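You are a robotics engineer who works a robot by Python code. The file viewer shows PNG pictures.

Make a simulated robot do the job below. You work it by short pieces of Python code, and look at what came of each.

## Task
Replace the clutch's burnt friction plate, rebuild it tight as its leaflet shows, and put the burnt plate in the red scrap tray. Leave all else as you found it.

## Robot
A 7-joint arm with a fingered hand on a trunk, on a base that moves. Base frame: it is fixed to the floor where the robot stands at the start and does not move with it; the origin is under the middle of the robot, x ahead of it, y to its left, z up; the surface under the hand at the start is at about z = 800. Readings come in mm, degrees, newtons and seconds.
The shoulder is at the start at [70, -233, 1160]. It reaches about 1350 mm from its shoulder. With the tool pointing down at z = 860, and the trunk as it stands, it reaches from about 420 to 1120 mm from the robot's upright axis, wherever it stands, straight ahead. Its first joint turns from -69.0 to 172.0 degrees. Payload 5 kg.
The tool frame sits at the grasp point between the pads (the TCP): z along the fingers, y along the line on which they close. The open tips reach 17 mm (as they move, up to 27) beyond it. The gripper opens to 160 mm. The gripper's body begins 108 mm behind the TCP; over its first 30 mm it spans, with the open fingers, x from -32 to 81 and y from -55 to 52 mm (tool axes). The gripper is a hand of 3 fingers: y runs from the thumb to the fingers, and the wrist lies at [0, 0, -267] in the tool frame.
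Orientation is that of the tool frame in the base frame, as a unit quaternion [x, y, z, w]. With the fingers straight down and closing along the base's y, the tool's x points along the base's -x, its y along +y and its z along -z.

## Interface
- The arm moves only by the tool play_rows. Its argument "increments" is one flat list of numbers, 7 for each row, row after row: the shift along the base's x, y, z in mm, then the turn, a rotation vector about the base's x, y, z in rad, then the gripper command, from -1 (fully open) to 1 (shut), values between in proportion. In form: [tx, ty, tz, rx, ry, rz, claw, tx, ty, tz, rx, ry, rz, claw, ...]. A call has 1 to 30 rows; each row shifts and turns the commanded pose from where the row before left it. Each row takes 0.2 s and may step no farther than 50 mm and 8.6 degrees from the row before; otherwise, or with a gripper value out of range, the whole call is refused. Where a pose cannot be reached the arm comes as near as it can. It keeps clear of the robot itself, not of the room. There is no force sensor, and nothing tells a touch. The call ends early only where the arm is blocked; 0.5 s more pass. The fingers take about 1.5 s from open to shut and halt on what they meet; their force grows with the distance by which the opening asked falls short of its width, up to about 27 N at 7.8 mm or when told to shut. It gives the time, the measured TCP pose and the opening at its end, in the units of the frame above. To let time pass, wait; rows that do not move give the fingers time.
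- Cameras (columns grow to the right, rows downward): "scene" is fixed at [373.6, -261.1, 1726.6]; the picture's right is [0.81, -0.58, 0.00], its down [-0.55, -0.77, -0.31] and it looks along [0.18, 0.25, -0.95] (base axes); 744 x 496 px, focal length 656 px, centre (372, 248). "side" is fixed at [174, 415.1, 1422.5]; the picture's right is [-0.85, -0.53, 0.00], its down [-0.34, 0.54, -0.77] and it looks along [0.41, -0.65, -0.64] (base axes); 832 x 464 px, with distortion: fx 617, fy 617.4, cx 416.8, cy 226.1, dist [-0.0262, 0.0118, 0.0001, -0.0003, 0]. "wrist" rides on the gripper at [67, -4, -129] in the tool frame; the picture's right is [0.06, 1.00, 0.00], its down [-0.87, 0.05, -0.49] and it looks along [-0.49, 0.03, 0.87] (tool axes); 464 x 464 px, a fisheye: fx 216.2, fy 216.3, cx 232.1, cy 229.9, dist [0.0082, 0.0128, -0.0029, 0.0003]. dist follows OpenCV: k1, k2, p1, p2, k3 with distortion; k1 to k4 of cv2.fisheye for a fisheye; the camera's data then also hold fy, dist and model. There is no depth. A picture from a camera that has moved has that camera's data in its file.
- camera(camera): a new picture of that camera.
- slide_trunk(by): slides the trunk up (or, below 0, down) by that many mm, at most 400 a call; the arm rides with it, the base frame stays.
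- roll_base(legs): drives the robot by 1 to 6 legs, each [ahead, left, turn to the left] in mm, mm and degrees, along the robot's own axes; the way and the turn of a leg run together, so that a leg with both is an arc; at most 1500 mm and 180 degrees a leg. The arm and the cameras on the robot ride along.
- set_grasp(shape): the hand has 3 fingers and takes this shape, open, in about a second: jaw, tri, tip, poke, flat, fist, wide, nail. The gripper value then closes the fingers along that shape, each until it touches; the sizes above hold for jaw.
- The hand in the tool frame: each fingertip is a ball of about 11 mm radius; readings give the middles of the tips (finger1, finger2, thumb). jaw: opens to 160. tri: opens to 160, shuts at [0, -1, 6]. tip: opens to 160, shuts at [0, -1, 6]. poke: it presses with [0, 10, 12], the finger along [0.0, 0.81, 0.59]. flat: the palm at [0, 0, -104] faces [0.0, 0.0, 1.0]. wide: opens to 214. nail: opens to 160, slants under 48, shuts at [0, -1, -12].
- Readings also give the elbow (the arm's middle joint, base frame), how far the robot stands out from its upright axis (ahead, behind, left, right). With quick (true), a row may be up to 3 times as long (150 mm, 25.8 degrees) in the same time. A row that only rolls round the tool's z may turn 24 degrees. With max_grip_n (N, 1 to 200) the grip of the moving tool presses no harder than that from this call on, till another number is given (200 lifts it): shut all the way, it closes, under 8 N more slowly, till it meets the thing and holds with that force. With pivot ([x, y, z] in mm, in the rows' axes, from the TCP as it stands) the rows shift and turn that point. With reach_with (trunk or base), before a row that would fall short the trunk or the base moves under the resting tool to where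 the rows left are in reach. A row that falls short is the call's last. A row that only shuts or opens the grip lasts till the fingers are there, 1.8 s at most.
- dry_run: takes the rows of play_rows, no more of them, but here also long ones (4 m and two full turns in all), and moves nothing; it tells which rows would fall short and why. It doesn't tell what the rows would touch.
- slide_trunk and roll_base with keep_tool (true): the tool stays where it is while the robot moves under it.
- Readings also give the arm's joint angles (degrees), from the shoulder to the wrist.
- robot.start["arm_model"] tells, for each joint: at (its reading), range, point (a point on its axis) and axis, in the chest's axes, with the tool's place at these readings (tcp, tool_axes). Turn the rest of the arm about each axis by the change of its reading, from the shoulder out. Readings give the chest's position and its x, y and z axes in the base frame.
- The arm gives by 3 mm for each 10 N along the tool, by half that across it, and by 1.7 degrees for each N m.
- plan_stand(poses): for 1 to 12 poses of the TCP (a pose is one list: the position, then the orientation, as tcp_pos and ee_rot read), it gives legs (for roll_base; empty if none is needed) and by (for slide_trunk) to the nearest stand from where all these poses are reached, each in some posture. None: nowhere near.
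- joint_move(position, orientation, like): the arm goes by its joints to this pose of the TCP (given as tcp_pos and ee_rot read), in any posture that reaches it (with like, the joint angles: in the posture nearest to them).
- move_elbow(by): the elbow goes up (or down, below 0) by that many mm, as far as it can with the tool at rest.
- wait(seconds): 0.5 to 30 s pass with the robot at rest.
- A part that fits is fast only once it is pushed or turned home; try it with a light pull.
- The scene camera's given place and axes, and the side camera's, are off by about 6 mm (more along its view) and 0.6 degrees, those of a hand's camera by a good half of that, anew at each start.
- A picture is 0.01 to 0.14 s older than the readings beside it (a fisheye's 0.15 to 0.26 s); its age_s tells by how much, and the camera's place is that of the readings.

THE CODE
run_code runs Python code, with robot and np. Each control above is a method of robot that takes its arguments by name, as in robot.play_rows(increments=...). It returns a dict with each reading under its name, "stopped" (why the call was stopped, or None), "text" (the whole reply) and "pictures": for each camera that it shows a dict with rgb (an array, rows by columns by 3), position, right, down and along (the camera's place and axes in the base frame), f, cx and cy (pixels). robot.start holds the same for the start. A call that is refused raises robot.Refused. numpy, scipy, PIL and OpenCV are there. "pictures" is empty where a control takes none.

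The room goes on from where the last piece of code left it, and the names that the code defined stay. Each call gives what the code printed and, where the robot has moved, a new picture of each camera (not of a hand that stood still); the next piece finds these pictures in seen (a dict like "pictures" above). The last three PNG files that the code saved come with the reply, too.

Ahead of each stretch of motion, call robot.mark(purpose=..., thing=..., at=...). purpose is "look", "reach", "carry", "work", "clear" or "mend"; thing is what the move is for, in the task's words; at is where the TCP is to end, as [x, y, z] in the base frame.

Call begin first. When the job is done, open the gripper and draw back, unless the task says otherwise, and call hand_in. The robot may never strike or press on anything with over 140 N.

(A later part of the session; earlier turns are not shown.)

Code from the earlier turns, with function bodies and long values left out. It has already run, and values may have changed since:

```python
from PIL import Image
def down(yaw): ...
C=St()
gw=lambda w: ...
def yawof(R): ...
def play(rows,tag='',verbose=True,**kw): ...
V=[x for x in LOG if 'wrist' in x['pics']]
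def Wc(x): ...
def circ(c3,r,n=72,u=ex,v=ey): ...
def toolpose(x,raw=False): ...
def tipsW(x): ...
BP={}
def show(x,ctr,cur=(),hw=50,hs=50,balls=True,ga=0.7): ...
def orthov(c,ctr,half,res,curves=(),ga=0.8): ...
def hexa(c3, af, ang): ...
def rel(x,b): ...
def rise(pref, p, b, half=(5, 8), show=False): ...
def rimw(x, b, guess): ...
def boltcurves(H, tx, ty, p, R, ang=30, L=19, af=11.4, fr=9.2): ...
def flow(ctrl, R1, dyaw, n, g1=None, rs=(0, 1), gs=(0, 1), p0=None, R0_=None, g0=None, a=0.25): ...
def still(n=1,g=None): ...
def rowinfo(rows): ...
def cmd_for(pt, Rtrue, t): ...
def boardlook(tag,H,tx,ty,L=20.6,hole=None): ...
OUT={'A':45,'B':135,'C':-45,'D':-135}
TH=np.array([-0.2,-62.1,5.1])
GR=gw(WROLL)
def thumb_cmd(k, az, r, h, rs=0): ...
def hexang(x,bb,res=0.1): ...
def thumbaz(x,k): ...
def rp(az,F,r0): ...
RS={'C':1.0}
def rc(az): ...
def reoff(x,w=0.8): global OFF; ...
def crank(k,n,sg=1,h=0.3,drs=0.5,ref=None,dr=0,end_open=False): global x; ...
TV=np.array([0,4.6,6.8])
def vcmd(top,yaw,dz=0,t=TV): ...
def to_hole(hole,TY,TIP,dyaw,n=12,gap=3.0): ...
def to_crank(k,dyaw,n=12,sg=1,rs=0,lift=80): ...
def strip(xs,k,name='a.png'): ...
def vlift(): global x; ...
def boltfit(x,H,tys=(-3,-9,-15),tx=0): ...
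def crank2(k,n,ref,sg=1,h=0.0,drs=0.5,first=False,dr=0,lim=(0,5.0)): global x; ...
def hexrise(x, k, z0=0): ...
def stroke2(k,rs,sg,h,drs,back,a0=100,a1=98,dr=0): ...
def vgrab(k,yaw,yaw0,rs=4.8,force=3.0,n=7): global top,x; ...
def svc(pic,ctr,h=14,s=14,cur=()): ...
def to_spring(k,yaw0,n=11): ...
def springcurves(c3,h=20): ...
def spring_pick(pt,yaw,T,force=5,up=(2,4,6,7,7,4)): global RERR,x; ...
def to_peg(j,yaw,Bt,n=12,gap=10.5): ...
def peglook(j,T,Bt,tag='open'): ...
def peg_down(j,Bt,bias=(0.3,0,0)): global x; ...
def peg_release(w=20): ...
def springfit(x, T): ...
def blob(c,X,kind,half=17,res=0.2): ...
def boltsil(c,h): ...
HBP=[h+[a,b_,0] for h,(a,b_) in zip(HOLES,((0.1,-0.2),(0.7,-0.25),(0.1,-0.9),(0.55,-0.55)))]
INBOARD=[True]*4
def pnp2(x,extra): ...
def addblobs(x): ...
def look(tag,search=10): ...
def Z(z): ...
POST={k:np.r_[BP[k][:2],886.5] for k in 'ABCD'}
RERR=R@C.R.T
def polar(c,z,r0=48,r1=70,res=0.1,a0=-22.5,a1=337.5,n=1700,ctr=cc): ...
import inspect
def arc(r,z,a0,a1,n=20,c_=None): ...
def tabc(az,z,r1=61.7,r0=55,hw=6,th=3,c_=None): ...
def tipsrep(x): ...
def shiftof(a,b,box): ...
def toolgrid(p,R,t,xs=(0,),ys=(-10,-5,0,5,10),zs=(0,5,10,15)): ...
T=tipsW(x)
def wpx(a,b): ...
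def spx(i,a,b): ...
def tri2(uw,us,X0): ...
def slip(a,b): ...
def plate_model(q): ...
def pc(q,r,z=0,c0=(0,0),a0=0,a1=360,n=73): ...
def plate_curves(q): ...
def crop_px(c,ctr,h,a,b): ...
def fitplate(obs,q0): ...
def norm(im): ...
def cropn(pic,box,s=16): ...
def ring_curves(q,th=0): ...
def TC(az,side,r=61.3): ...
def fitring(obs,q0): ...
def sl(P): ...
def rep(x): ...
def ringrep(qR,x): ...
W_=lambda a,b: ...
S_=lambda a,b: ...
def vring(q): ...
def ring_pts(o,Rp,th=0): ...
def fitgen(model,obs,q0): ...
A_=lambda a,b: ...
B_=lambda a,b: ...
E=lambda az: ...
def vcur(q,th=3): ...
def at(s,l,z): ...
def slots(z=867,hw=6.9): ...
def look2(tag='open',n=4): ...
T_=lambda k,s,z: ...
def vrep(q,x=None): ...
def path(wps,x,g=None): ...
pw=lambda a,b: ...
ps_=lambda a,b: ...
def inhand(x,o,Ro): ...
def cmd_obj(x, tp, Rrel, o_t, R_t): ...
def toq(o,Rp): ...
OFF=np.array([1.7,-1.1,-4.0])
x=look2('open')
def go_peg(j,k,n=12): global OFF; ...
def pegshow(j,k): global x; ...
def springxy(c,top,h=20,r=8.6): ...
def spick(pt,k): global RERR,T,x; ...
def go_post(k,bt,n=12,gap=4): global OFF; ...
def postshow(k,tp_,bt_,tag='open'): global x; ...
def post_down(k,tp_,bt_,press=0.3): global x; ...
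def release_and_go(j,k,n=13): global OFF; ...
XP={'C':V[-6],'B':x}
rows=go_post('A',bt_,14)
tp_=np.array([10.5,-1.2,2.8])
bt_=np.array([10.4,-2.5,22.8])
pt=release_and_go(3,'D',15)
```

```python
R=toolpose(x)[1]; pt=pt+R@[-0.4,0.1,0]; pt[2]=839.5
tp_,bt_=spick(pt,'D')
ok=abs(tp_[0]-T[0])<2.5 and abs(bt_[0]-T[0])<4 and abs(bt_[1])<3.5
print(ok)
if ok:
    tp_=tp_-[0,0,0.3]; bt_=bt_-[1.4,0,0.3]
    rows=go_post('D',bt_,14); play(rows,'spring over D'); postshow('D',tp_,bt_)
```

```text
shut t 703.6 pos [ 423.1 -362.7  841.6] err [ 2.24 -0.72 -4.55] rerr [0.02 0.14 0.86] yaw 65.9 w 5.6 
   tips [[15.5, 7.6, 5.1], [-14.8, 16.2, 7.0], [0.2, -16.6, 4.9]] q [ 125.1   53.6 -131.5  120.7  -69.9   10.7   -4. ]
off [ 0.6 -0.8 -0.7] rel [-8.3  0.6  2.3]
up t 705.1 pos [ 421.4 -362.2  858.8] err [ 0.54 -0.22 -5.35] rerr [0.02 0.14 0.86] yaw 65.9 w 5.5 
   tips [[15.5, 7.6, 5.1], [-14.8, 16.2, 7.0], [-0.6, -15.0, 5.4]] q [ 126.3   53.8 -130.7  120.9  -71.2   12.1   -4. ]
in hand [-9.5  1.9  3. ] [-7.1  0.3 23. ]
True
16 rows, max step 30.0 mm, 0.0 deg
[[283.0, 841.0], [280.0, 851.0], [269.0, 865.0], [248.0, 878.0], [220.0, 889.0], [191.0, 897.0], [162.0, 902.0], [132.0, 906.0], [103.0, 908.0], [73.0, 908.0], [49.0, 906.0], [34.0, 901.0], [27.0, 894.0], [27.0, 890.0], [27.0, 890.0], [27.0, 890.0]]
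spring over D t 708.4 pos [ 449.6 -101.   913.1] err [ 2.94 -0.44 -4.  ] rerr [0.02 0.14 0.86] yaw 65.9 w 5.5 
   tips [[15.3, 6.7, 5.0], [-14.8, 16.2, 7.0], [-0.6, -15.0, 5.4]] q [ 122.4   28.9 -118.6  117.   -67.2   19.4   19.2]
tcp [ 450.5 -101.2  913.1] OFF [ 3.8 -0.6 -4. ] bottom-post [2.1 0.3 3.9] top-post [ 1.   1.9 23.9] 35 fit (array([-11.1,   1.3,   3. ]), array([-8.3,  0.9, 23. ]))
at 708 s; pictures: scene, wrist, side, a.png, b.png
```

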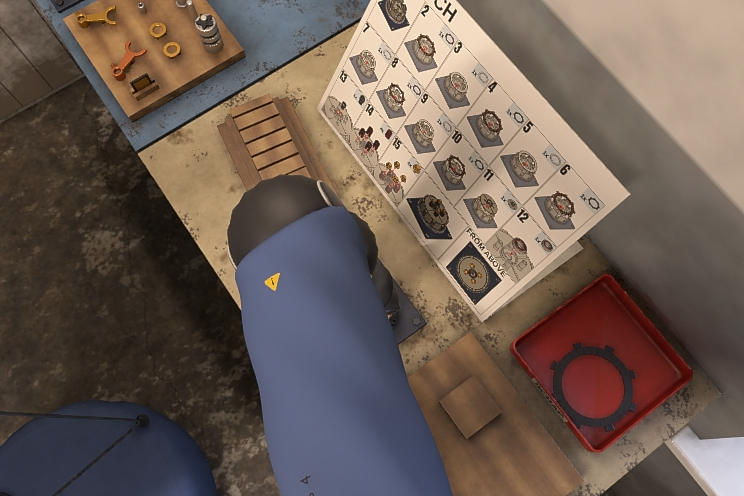

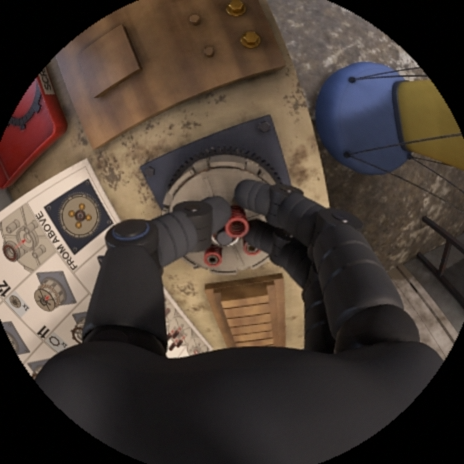

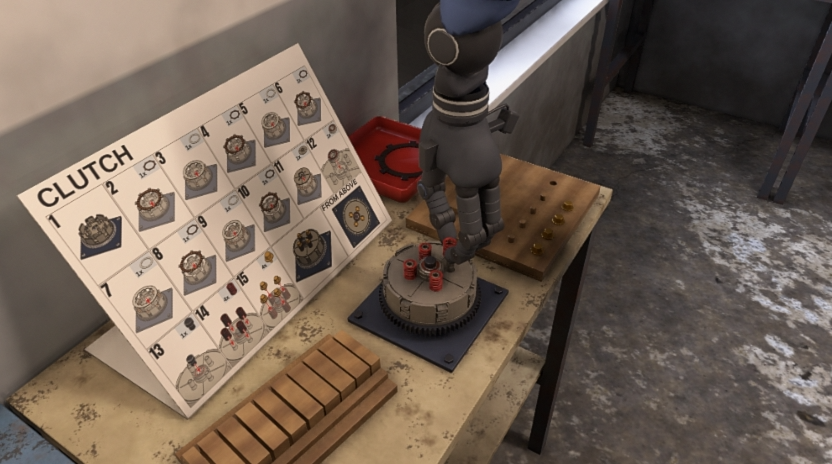

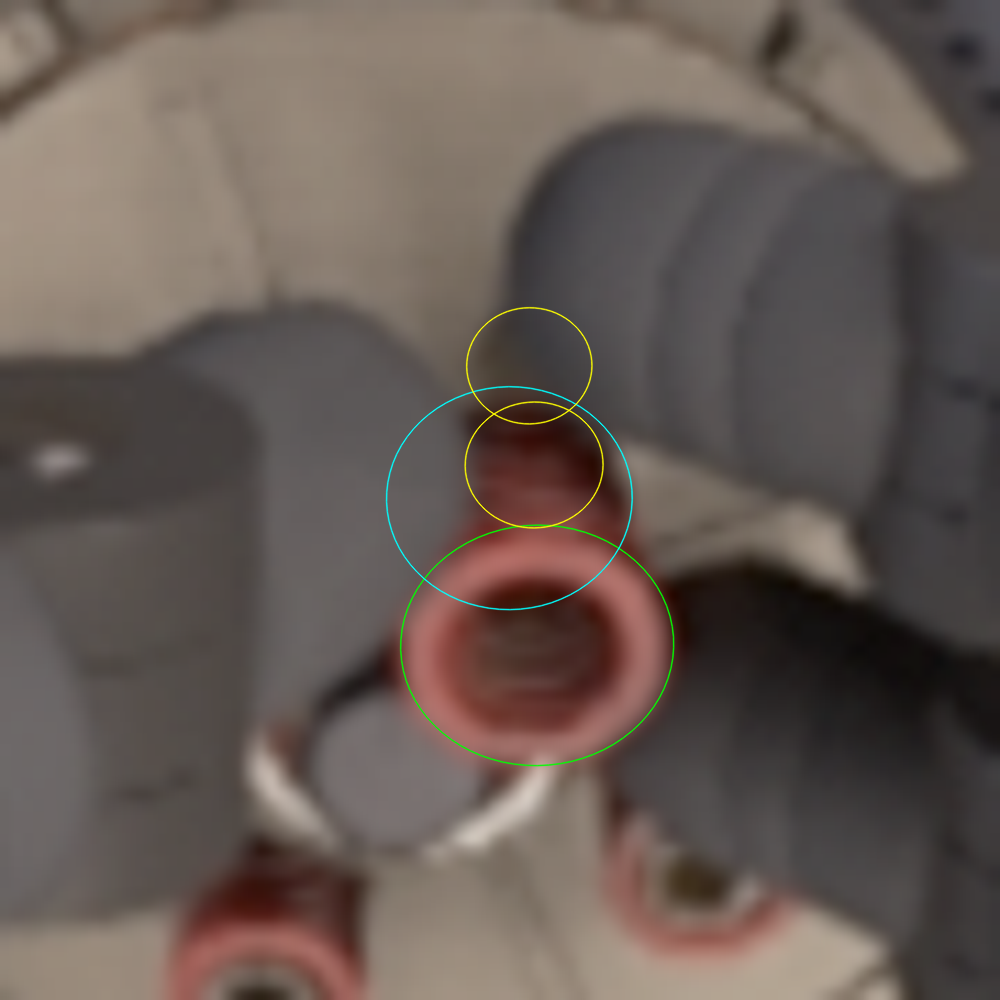

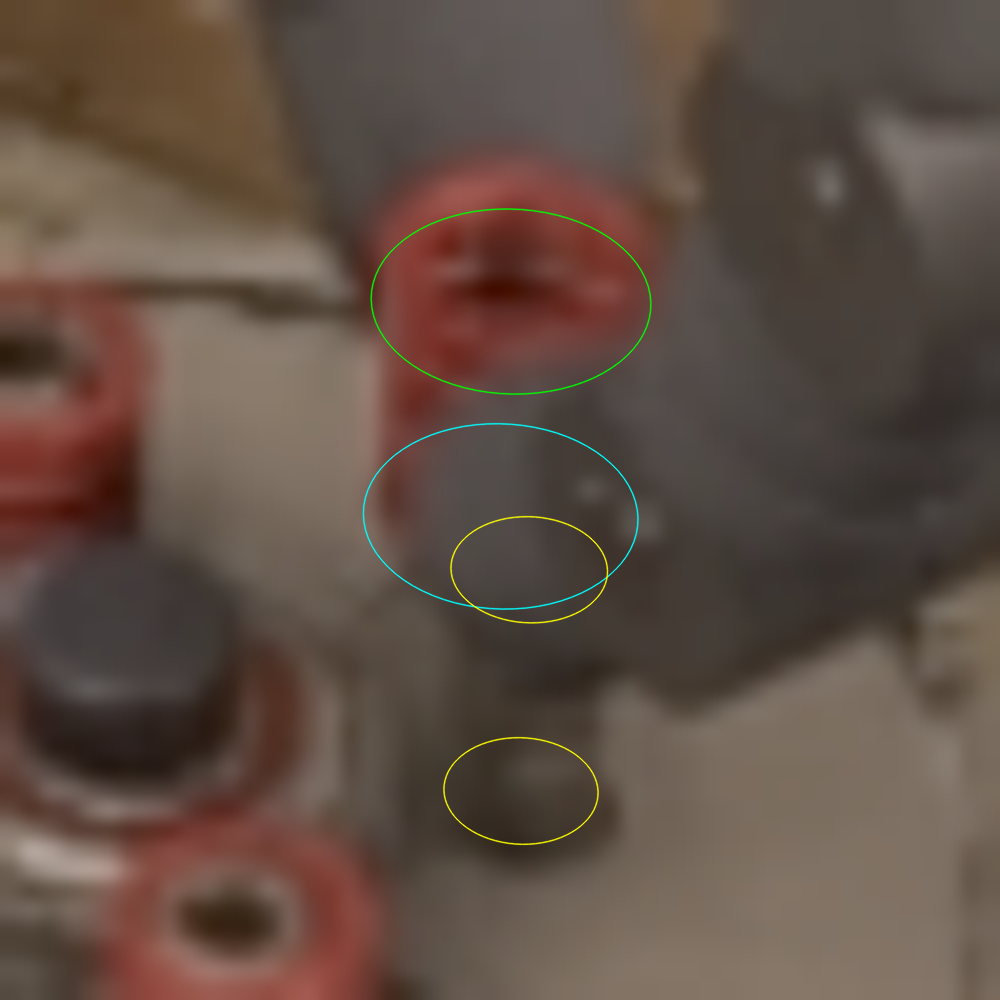

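```python
tp_=np.array([-8.4,1.8,0.9]); bt_=np.array([-7.9,0.3,20.9])
post_down('D',tp_,bt_,press=0.0)
```

```text
tcp [ 447.9 -101.9  888. ] OFF [ 2.2 -0.8 -3.9] bottom-post [ -0.8  -1.  -19.4] top-post [-1.9  0.2  0.6] 28 fit (array([-10.8,   1.1,   3. ]), array([-7.8,  0.4, 23. ]))
load [-1.6 -0.2  0.1] [[15.3, 6.7, 5.0], [-14.8, 16.2, 7.0], [-0.5, -15.5, 4.0]]
at 711 s; pictures: scene, wrist, side, a.png, b.png
```

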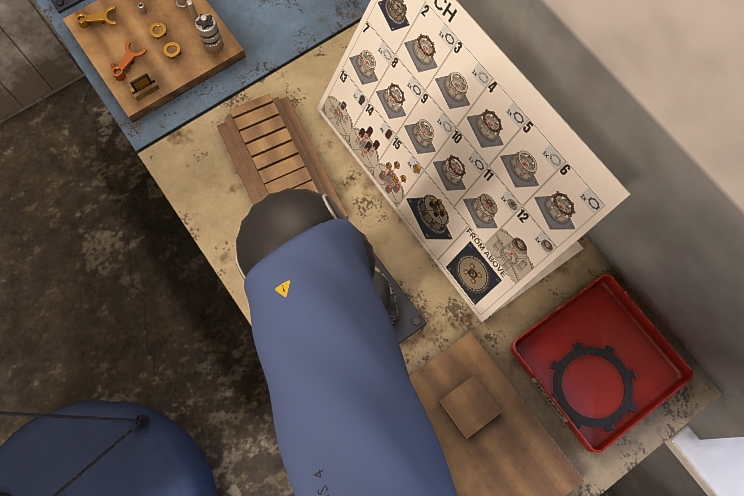

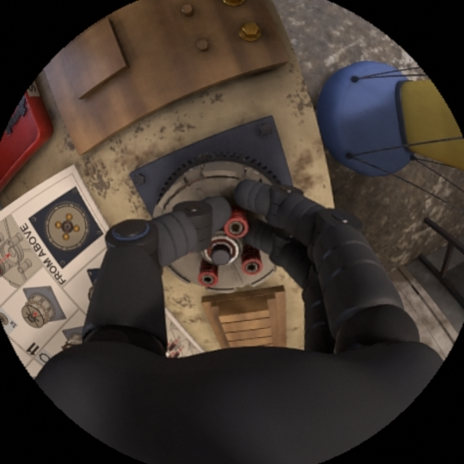

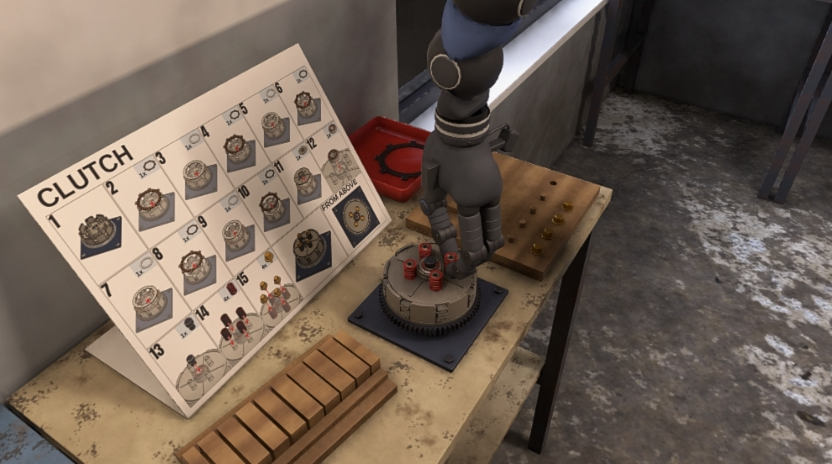

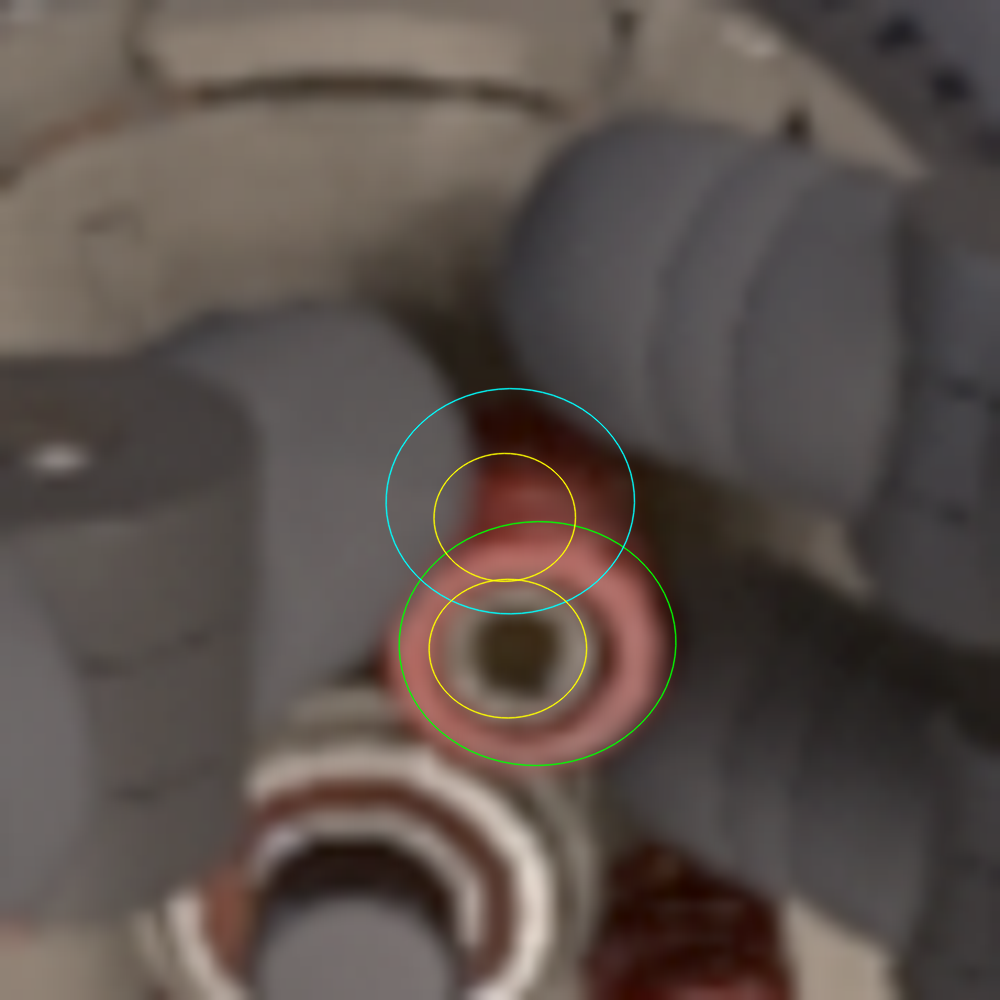

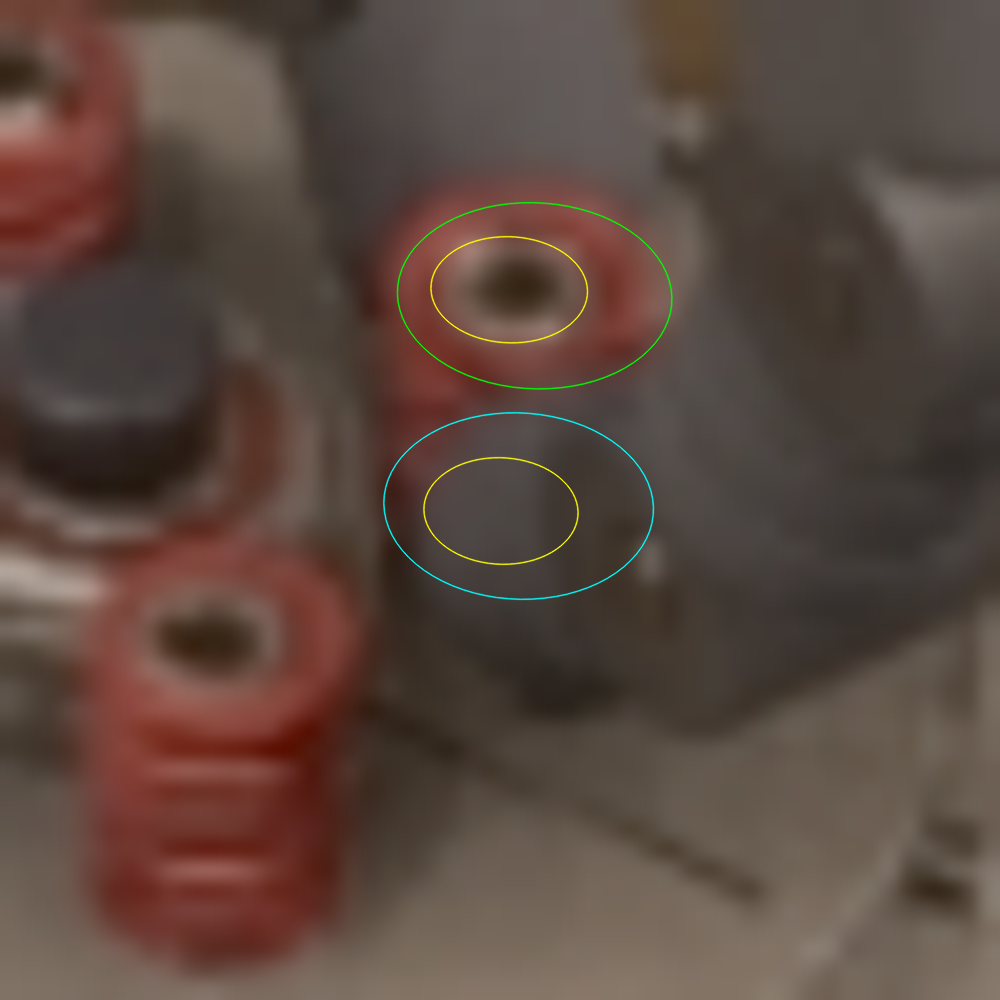

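```python
XP['D']=x
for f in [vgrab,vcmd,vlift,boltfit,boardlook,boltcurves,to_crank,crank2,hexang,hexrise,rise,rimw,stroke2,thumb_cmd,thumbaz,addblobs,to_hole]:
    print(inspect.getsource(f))
print(TV,GR,TH,RS,HBP,INBOARD,OUT,BP,POST)
```

```text
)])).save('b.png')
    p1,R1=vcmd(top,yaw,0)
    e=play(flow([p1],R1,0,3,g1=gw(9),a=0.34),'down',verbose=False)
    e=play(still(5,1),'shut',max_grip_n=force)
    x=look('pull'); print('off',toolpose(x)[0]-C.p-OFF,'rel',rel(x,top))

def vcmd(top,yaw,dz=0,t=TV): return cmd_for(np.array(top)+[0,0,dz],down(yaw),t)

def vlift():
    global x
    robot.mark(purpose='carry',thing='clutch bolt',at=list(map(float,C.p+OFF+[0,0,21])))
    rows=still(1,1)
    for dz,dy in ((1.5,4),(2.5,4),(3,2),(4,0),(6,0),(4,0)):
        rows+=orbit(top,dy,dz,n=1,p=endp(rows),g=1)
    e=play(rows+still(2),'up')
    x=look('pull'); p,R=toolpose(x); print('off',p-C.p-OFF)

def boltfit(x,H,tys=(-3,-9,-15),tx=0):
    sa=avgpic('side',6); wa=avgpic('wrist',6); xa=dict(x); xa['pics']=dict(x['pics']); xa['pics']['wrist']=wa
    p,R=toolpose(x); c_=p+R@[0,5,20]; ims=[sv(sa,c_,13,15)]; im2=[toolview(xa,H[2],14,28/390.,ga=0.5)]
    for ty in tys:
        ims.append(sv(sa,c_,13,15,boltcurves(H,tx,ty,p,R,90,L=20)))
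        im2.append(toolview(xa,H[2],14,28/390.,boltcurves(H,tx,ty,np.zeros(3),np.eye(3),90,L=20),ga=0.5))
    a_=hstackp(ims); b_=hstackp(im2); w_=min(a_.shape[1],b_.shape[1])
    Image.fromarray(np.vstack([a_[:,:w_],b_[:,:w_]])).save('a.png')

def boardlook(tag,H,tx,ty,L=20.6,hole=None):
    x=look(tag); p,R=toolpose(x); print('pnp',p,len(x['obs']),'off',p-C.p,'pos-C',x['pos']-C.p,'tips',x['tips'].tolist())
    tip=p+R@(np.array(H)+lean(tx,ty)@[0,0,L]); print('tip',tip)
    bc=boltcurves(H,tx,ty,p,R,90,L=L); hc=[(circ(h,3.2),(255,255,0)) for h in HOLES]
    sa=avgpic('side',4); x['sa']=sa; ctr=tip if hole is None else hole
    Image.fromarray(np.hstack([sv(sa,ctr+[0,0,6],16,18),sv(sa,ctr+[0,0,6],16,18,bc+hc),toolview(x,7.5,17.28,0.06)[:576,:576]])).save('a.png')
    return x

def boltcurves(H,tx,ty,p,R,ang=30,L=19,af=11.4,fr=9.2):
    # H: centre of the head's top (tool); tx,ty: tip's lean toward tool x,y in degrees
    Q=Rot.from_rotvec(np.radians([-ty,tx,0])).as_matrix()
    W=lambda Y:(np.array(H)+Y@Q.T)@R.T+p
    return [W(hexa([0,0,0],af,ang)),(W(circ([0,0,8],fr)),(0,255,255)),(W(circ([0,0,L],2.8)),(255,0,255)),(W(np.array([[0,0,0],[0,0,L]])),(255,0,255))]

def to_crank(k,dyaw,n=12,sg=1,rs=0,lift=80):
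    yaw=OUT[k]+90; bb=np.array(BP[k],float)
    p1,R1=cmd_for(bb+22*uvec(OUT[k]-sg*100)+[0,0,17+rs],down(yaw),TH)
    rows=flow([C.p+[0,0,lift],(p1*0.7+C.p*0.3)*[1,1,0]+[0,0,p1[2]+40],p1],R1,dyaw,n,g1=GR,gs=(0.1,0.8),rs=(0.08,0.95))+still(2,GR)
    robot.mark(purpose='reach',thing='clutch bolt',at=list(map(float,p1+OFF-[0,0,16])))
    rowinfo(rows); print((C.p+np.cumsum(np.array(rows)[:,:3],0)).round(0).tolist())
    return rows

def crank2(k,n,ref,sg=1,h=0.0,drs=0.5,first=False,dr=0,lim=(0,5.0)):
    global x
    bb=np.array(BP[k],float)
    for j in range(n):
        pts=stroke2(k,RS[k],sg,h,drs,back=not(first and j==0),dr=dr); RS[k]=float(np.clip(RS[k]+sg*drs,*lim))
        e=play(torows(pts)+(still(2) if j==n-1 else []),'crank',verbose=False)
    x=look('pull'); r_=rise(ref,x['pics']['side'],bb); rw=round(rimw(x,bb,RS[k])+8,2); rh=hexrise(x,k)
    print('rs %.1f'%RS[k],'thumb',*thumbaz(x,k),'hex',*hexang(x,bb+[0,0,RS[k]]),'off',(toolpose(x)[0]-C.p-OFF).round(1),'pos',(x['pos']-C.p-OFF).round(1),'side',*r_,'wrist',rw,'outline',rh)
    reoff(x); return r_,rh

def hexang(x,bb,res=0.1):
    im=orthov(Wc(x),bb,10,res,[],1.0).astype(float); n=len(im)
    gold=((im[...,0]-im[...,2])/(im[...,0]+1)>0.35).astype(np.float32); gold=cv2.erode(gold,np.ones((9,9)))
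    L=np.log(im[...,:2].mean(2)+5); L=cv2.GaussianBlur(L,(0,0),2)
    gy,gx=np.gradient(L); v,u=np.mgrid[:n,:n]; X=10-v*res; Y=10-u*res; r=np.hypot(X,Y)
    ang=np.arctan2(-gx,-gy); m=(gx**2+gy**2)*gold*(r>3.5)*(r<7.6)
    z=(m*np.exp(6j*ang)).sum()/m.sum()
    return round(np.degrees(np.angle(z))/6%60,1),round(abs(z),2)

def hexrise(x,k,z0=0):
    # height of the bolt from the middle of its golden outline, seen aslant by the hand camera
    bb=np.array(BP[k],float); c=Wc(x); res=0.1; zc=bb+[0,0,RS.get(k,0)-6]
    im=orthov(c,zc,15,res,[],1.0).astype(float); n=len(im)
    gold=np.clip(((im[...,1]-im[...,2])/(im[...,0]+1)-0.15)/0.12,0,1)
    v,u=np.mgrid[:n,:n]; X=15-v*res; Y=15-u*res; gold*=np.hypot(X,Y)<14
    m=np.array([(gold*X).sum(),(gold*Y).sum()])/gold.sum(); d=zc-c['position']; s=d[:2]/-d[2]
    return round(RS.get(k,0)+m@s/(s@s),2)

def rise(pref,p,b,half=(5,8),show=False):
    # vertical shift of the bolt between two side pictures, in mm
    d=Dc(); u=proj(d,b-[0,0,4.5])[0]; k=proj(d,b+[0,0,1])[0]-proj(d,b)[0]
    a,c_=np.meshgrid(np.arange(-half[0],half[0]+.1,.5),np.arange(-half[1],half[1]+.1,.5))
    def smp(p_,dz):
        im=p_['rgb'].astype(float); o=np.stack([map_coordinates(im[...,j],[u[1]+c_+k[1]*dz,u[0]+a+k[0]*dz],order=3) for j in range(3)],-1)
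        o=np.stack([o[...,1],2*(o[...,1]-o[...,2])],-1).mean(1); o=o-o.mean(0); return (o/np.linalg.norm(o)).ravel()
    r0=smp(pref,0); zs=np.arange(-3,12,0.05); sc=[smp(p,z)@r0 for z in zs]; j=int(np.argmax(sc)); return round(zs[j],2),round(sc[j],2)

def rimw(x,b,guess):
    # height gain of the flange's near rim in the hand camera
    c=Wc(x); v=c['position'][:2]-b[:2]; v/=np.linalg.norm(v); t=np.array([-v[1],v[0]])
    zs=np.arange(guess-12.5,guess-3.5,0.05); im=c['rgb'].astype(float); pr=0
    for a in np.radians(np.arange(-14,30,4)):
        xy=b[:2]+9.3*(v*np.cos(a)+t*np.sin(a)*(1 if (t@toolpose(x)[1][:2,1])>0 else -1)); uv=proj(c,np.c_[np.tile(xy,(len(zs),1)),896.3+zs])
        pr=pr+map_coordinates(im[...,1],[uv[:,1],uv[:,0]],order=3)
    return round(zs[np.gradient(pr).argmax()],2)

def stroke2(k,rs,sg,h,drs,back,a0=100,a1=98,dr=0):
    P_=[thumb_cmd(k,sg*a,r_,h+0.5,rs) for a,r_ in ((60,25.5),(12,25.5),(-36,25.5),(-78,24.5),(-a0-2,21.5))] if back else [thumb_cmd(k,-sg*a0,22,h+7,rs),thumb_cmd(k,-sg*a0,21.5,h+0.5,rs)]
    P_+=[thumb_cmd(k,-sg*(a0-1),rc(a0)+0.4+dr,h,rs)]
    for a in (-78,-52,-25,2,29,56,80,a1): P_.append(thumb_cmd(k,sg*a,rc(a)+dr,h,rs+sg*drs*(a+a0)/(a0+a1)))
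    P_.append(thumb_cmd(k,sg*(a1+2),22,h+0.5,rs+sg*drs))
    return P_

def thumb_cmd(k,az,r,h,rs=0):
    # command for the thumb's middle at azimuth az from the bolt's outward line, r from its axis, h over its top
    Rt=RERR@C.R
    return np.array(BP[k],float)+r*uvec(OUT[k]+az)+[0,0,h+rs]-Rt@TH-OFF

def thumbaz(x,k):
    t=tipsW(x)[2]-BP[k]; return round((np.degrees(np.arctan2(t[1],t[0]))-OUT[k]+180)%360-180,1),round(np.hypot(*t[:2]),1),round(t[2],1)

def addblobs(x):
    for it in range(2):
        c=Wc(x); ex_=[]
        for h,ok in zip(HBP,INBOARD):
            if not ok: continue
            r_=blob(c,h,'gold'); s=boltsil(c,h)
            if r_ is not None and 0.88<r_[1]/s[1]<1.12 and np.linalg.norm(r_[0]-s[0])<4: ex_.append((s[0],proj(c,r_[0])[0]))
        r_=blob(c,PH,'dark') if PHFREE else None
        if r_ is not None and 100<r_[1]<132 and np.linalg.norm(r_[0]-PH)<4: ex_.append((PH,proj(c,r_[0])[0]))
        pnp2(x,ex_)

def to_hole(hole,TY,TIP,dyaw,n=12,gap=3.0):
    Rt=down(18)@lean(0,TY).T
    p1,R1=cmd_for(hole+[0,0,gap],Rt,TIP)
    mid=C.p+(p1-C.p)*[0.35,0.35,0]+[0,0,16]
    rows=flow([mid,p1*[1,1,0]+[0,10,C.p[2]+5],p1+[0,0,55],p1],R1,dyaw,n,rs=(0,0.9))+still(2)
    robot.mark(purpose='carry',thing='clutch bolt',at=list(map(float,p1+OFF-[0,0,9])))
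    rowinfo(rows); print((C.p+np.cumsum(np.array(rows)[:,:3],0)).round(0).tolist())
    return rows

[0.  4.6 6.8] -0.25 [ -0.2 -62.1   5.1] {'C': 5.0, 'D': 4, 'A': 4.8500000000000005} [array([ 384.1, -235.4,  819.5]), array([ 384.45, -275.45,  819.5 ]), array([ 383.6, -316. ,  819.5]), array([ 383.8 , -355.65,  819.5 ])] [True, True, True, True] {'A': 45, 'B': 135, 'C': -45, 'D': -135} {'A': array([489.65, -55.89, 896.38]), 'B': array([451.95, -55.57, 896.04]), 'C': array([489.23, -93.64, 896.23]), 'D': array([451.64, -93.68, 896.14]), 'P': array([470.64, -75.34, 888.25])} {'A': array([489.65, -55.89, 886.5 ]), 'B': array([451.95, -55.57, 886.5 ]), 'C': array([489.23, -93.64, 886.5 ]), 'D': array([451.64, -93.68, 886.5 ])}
at 711 s; pictures: none, as the robot has not moved
```

```python
cand=[v for v in V[-22:] if v['pos'][1]<-200]
ims=[]
for v in cand:
    c=Wc(v); out=[]
    for h in HBP:
        t=rel(v,h+[0,0,9.8]); out.append((hexang(v,h+[0,0,9.8]),t.round(0).tolist()))
    print(v['tag'],round(yawof(toolpose(v)[1])),[ (float(o[0][0]),float(o[0][1])) for o in out])
for v in (cand[3],cand[6]):
    ims.append(np.hstack([orthov(Wc(v),h+[0,0,9.8],13,0.07,[circ(h+[0,0,9.8],6.6)],0.8) for h in HBP]))
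Image.fromarray(np.vstack(ims)).save('a.png'); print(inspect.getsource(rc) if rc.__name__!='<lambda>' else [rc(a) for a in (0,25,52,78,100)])
```

```text
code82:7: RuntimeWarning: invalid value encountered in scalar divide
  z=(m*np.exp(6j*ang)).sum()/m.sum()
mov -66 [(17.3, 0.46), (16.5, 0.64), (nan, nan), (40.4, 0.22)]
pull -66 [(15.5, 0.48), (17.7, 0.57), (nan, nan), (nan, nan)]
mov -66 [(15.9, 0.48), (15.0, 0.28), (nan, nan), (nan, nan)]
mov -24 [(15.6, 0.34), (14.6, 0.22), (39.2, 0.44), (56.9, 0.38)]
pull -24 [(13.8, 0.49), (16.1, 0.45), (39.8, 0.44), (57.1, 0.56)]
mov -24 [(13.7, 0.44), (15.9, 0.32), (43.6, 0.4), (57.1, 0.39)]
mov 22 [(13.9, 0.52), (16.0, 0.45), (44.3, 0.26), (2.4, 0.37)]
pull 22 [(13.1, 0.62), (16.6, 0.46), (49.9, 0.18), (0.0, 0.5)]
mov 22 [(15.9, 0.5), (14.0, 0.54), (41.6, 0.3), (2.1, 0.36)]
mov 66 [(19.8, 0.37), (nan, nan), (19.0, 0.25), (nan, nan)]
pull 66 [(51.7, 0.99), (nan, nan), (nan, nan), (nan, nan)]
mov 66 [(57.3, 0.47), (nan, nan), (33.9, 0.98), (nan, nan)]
at 711 s; pictures: a.png
```

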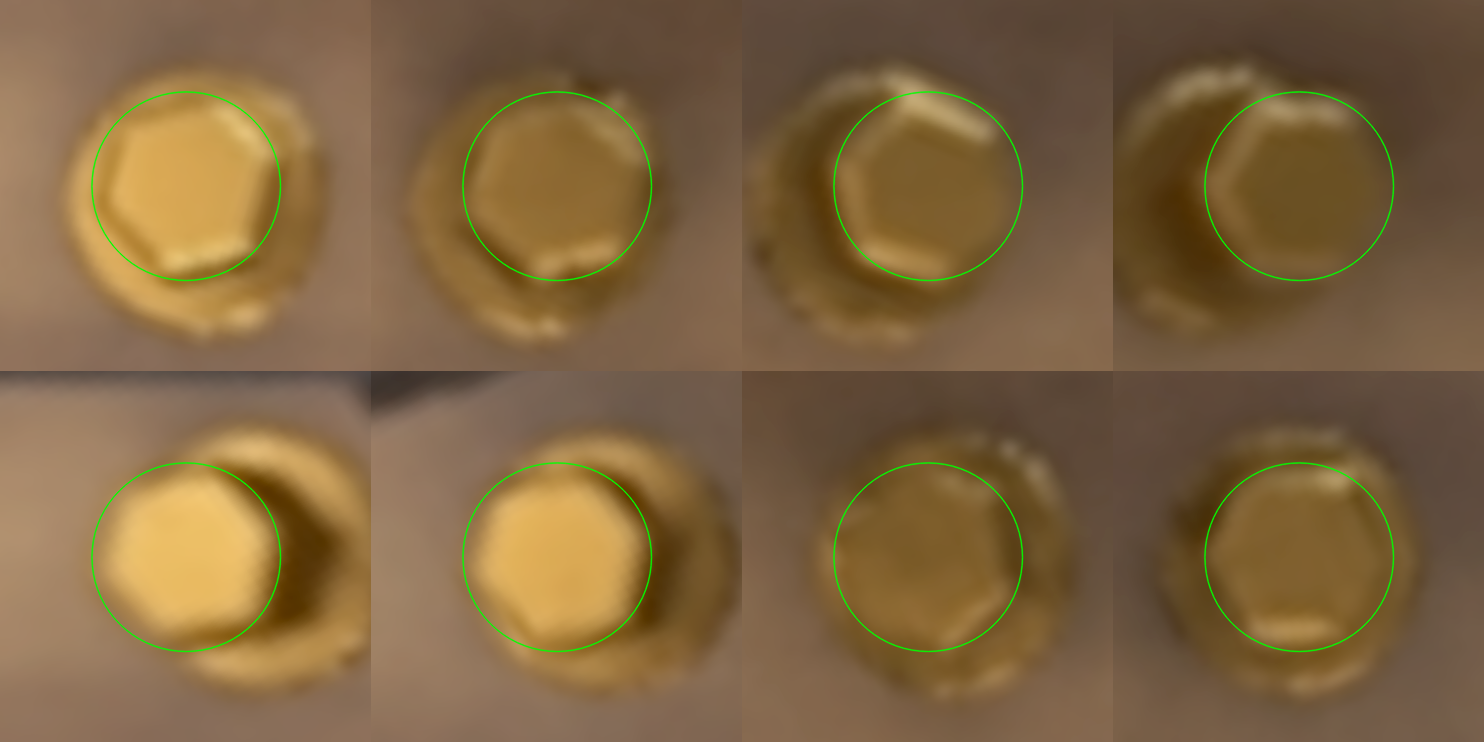

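```python
T1B=np.array([7.9,-0.2,9.6]); HN=[15,15.5,41,0]; YP=[-44,-43.5,-78,-59]
def go_bolt(j,yaw,n=14,gap=14,w=14):
    global OFF
    OFF=np.array([0.9,-0.8,-4.3]); p1,R1=cmd_for(HBP[j]+[0,0,9.8+gap],down(yaw),T1B)
    zt=max(C.p[2]+5,945)
    rows=flow([C.p*[1,1,0]+[0,0,zt]+(p1-C.p)*[0.05,0.05,0],(p1*0.85+C.p*0.15)*[1,1,0]+[0,0,zt],p1+[0,0,25],p1],R1,yaw-yawof(RERR@C.R),n,g1=gw(w),gs=(0.2,0.5),rs=(0.05,0.97))+still(2,gw(w))
    robot.mark(purpose='reach',thing='clutch bolt',at=list(map(float,p1+OFF-[0,0,gap])))
    rowinfo(rows); print((C.p+OFF+np.cumsum(np.array(rows)[:,:3],0)).round(0).tolist()); return rows
robot.mark(purpose='clear',thing='clutch spring',at=list(map(float,C.p+OFF+[0,0,24])))
g_=gw(21); play([[0,0,0,0,0,0,g_],[0,0,7,0,0,0,g_],[0,0,17,0,0,0,g_]],'off',verbose=False,max_grip_n=200)
rows=go_bolt(0,YP[0],17); play(rows,'to bolt0')
def boltshow(j):
    global x
    x=look2('mov'); p,R=toolpose(x); t=HBP[j]+[0,0,9.8]; print('tcp',p.round(1),'yaw %.1f'%yawof(R),'OFF',(p-C.p).round(1),'top in tool',rel(x,t).round(1),len(x['obs']),'hex',hexang(x,t))
    show(x,t,[hexa(t,11.4,HN[j]),(circ(t-[0,0,8],9.2),(0,255,255))],hw=40,hs=25,balls=True)
boltshow(0)
```

```text
19 rows, max step 15.1 mm, 8.3 deg
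[[446.0, -102.0, 913.0], [445.0, -105.0, 918.0], [442.0, -112.0, 922.0], [438.0, -123.0, 926.0], [432.0, -137.0, 928.0], [427.0, -151.0, 928.0], [421.0, -165.0, 926.0], [415.0, -178.0, 923.0], [410.0, -191.0, 918.0], [405.0, -204.0, 911.0], [400.0, -215.0, 902.0], [396.0, -225.0, 892.0], [393.0, -233.0, 880.0], [391.0, -238.0, 869.0], [390.0, -240.0, 860.0], [390.0, -241.0, 855.0], [390.0, -241.0, 853.0], [390.0, -241.0, 853.0], [390.0, -241.0, 853.0]]
to bolt0 t 716.3 pos [ 390.3 -239.4  852.2] err [ 1.28  0.54 -5.  ] rerr [0.13 0.1  0.9 ] yaw -44.0 w 14.3 
   tips [[15.2, 18.0, 6.3], [-14.9, 18.3, 7.1], [0.3, -18.9, 5.3]] q [ 117.9   45.9 -119.1  126.9  -72.4    9.9  122. ]
tcp [ 389.3 -239.8  852.4] yaw -44.2 OFF [ 0.3  0.1 -4.8] top in tool [ 6.9 -0.4 23.1] 9 hex (np.float64(14.2), np.float64(0.13))
at 716 s; pictures: scene, wrist, side, a.png, b.png
```

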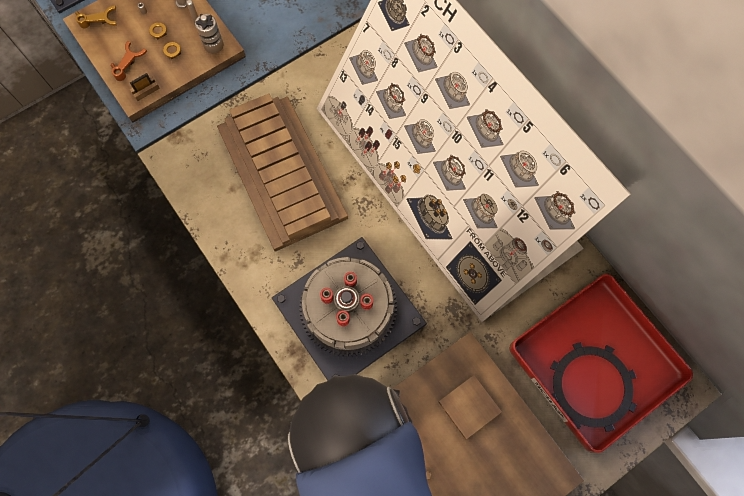

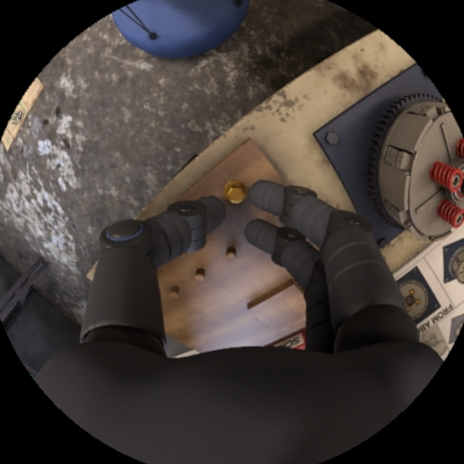

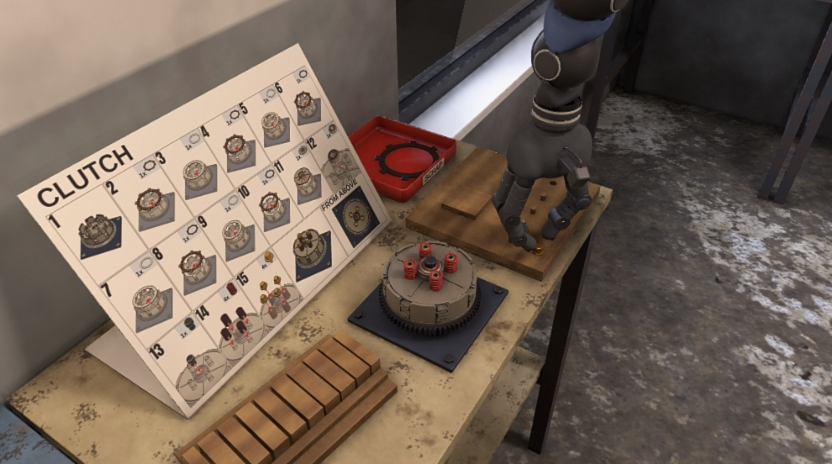

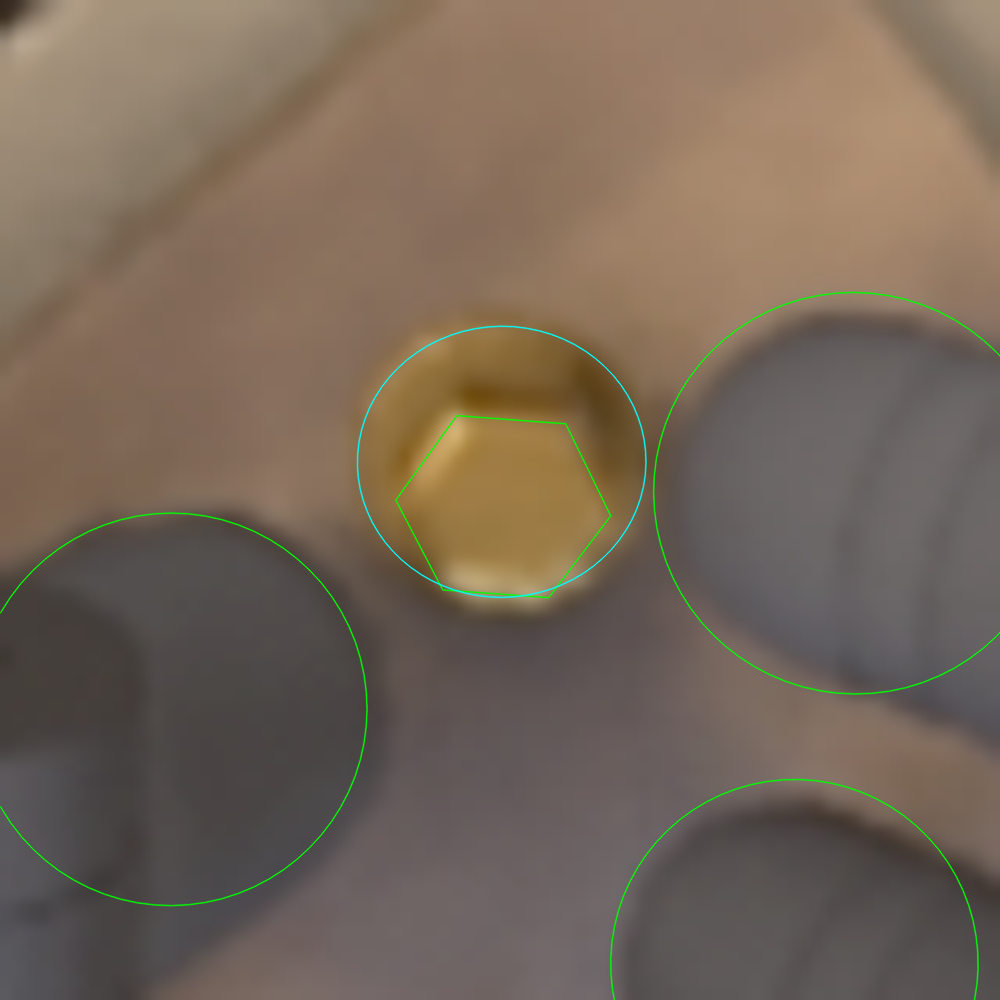

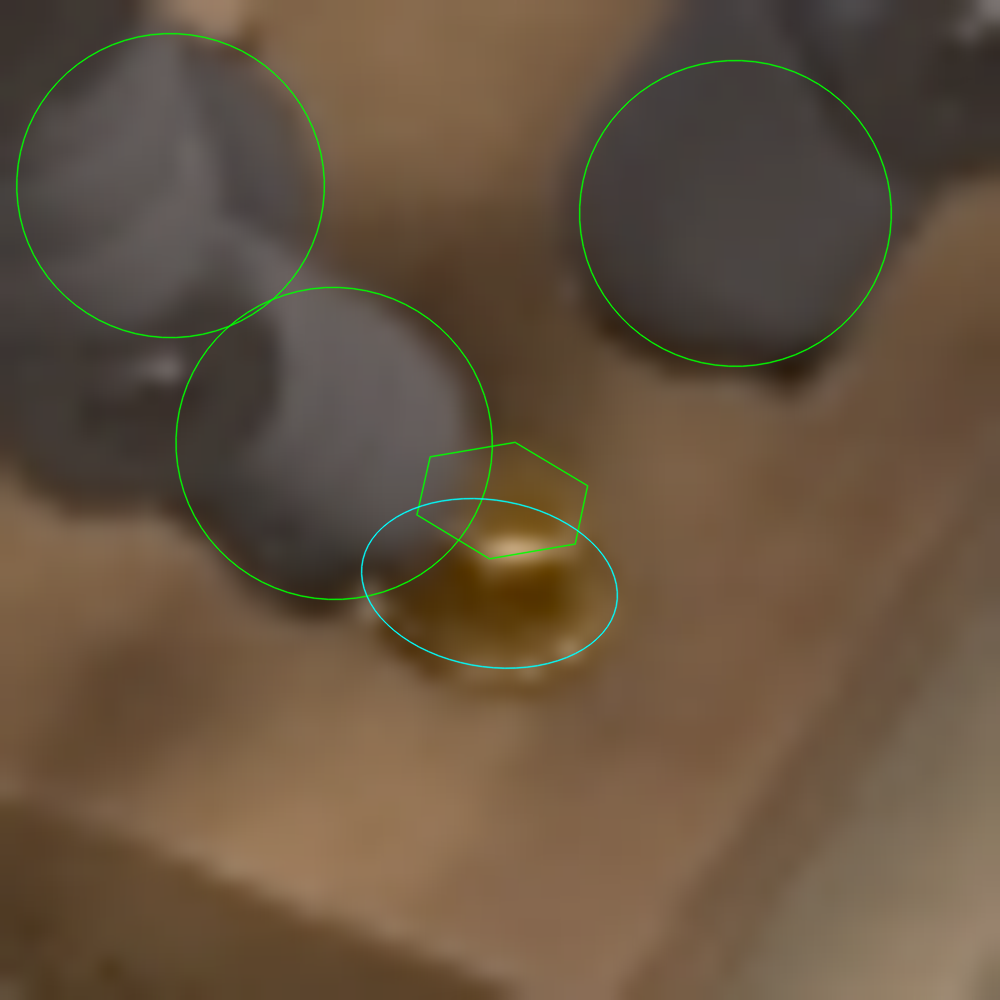

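```python
reoff(x,1.0); RERR=toolpose(x)[1]@C.R.T
top=HBP[0]+[0,0,9.8]
p1,R1=cmd_for(top,down(YP[0]),(7.9,-0.2,8.6))
play(flow([p1*[1,1,0]+[0,0,C.p[2]-5],p1],R1,0,4,g1=gw(11),a=0.35)+still(2,gw(11)),'down')
o0=OFF.copy(); boltshow(0); print('load',(toolpose(x)[0]-C.p-o0).round(1),'tips above board',(tipsW(x)[:,2]-819.5).round(1))
```

```text
down t 717.9 pos [ 391.3 -240.9  837.7] err [ 1.63 -0.03 -5.  ] rerr [ 0.01 -0.13  0.72] yaw -44.0 w 12.3 
   tips [[14.7, 15.7, 5.8], [-15.9, 14.8, 6.0], [0.5, -18.6, 4.9]] q [ 117.    45.8 -120.1  126.7  -71.3    8.4  121.7]
tcp [ 389.8 -241.   839.2] yaw -44.0 OFF [ 0.2 -0.1 -3.5] top in tool [ 8.  -0.   9.9] 7 hex (np.float64(14.2), np.float64(0.51))
load [-0.1 -0.2  1.3] tips above board [13.9 13.8 14.8]
at 718 s; pictures: scene, wrist, side, a.png, b.png
```

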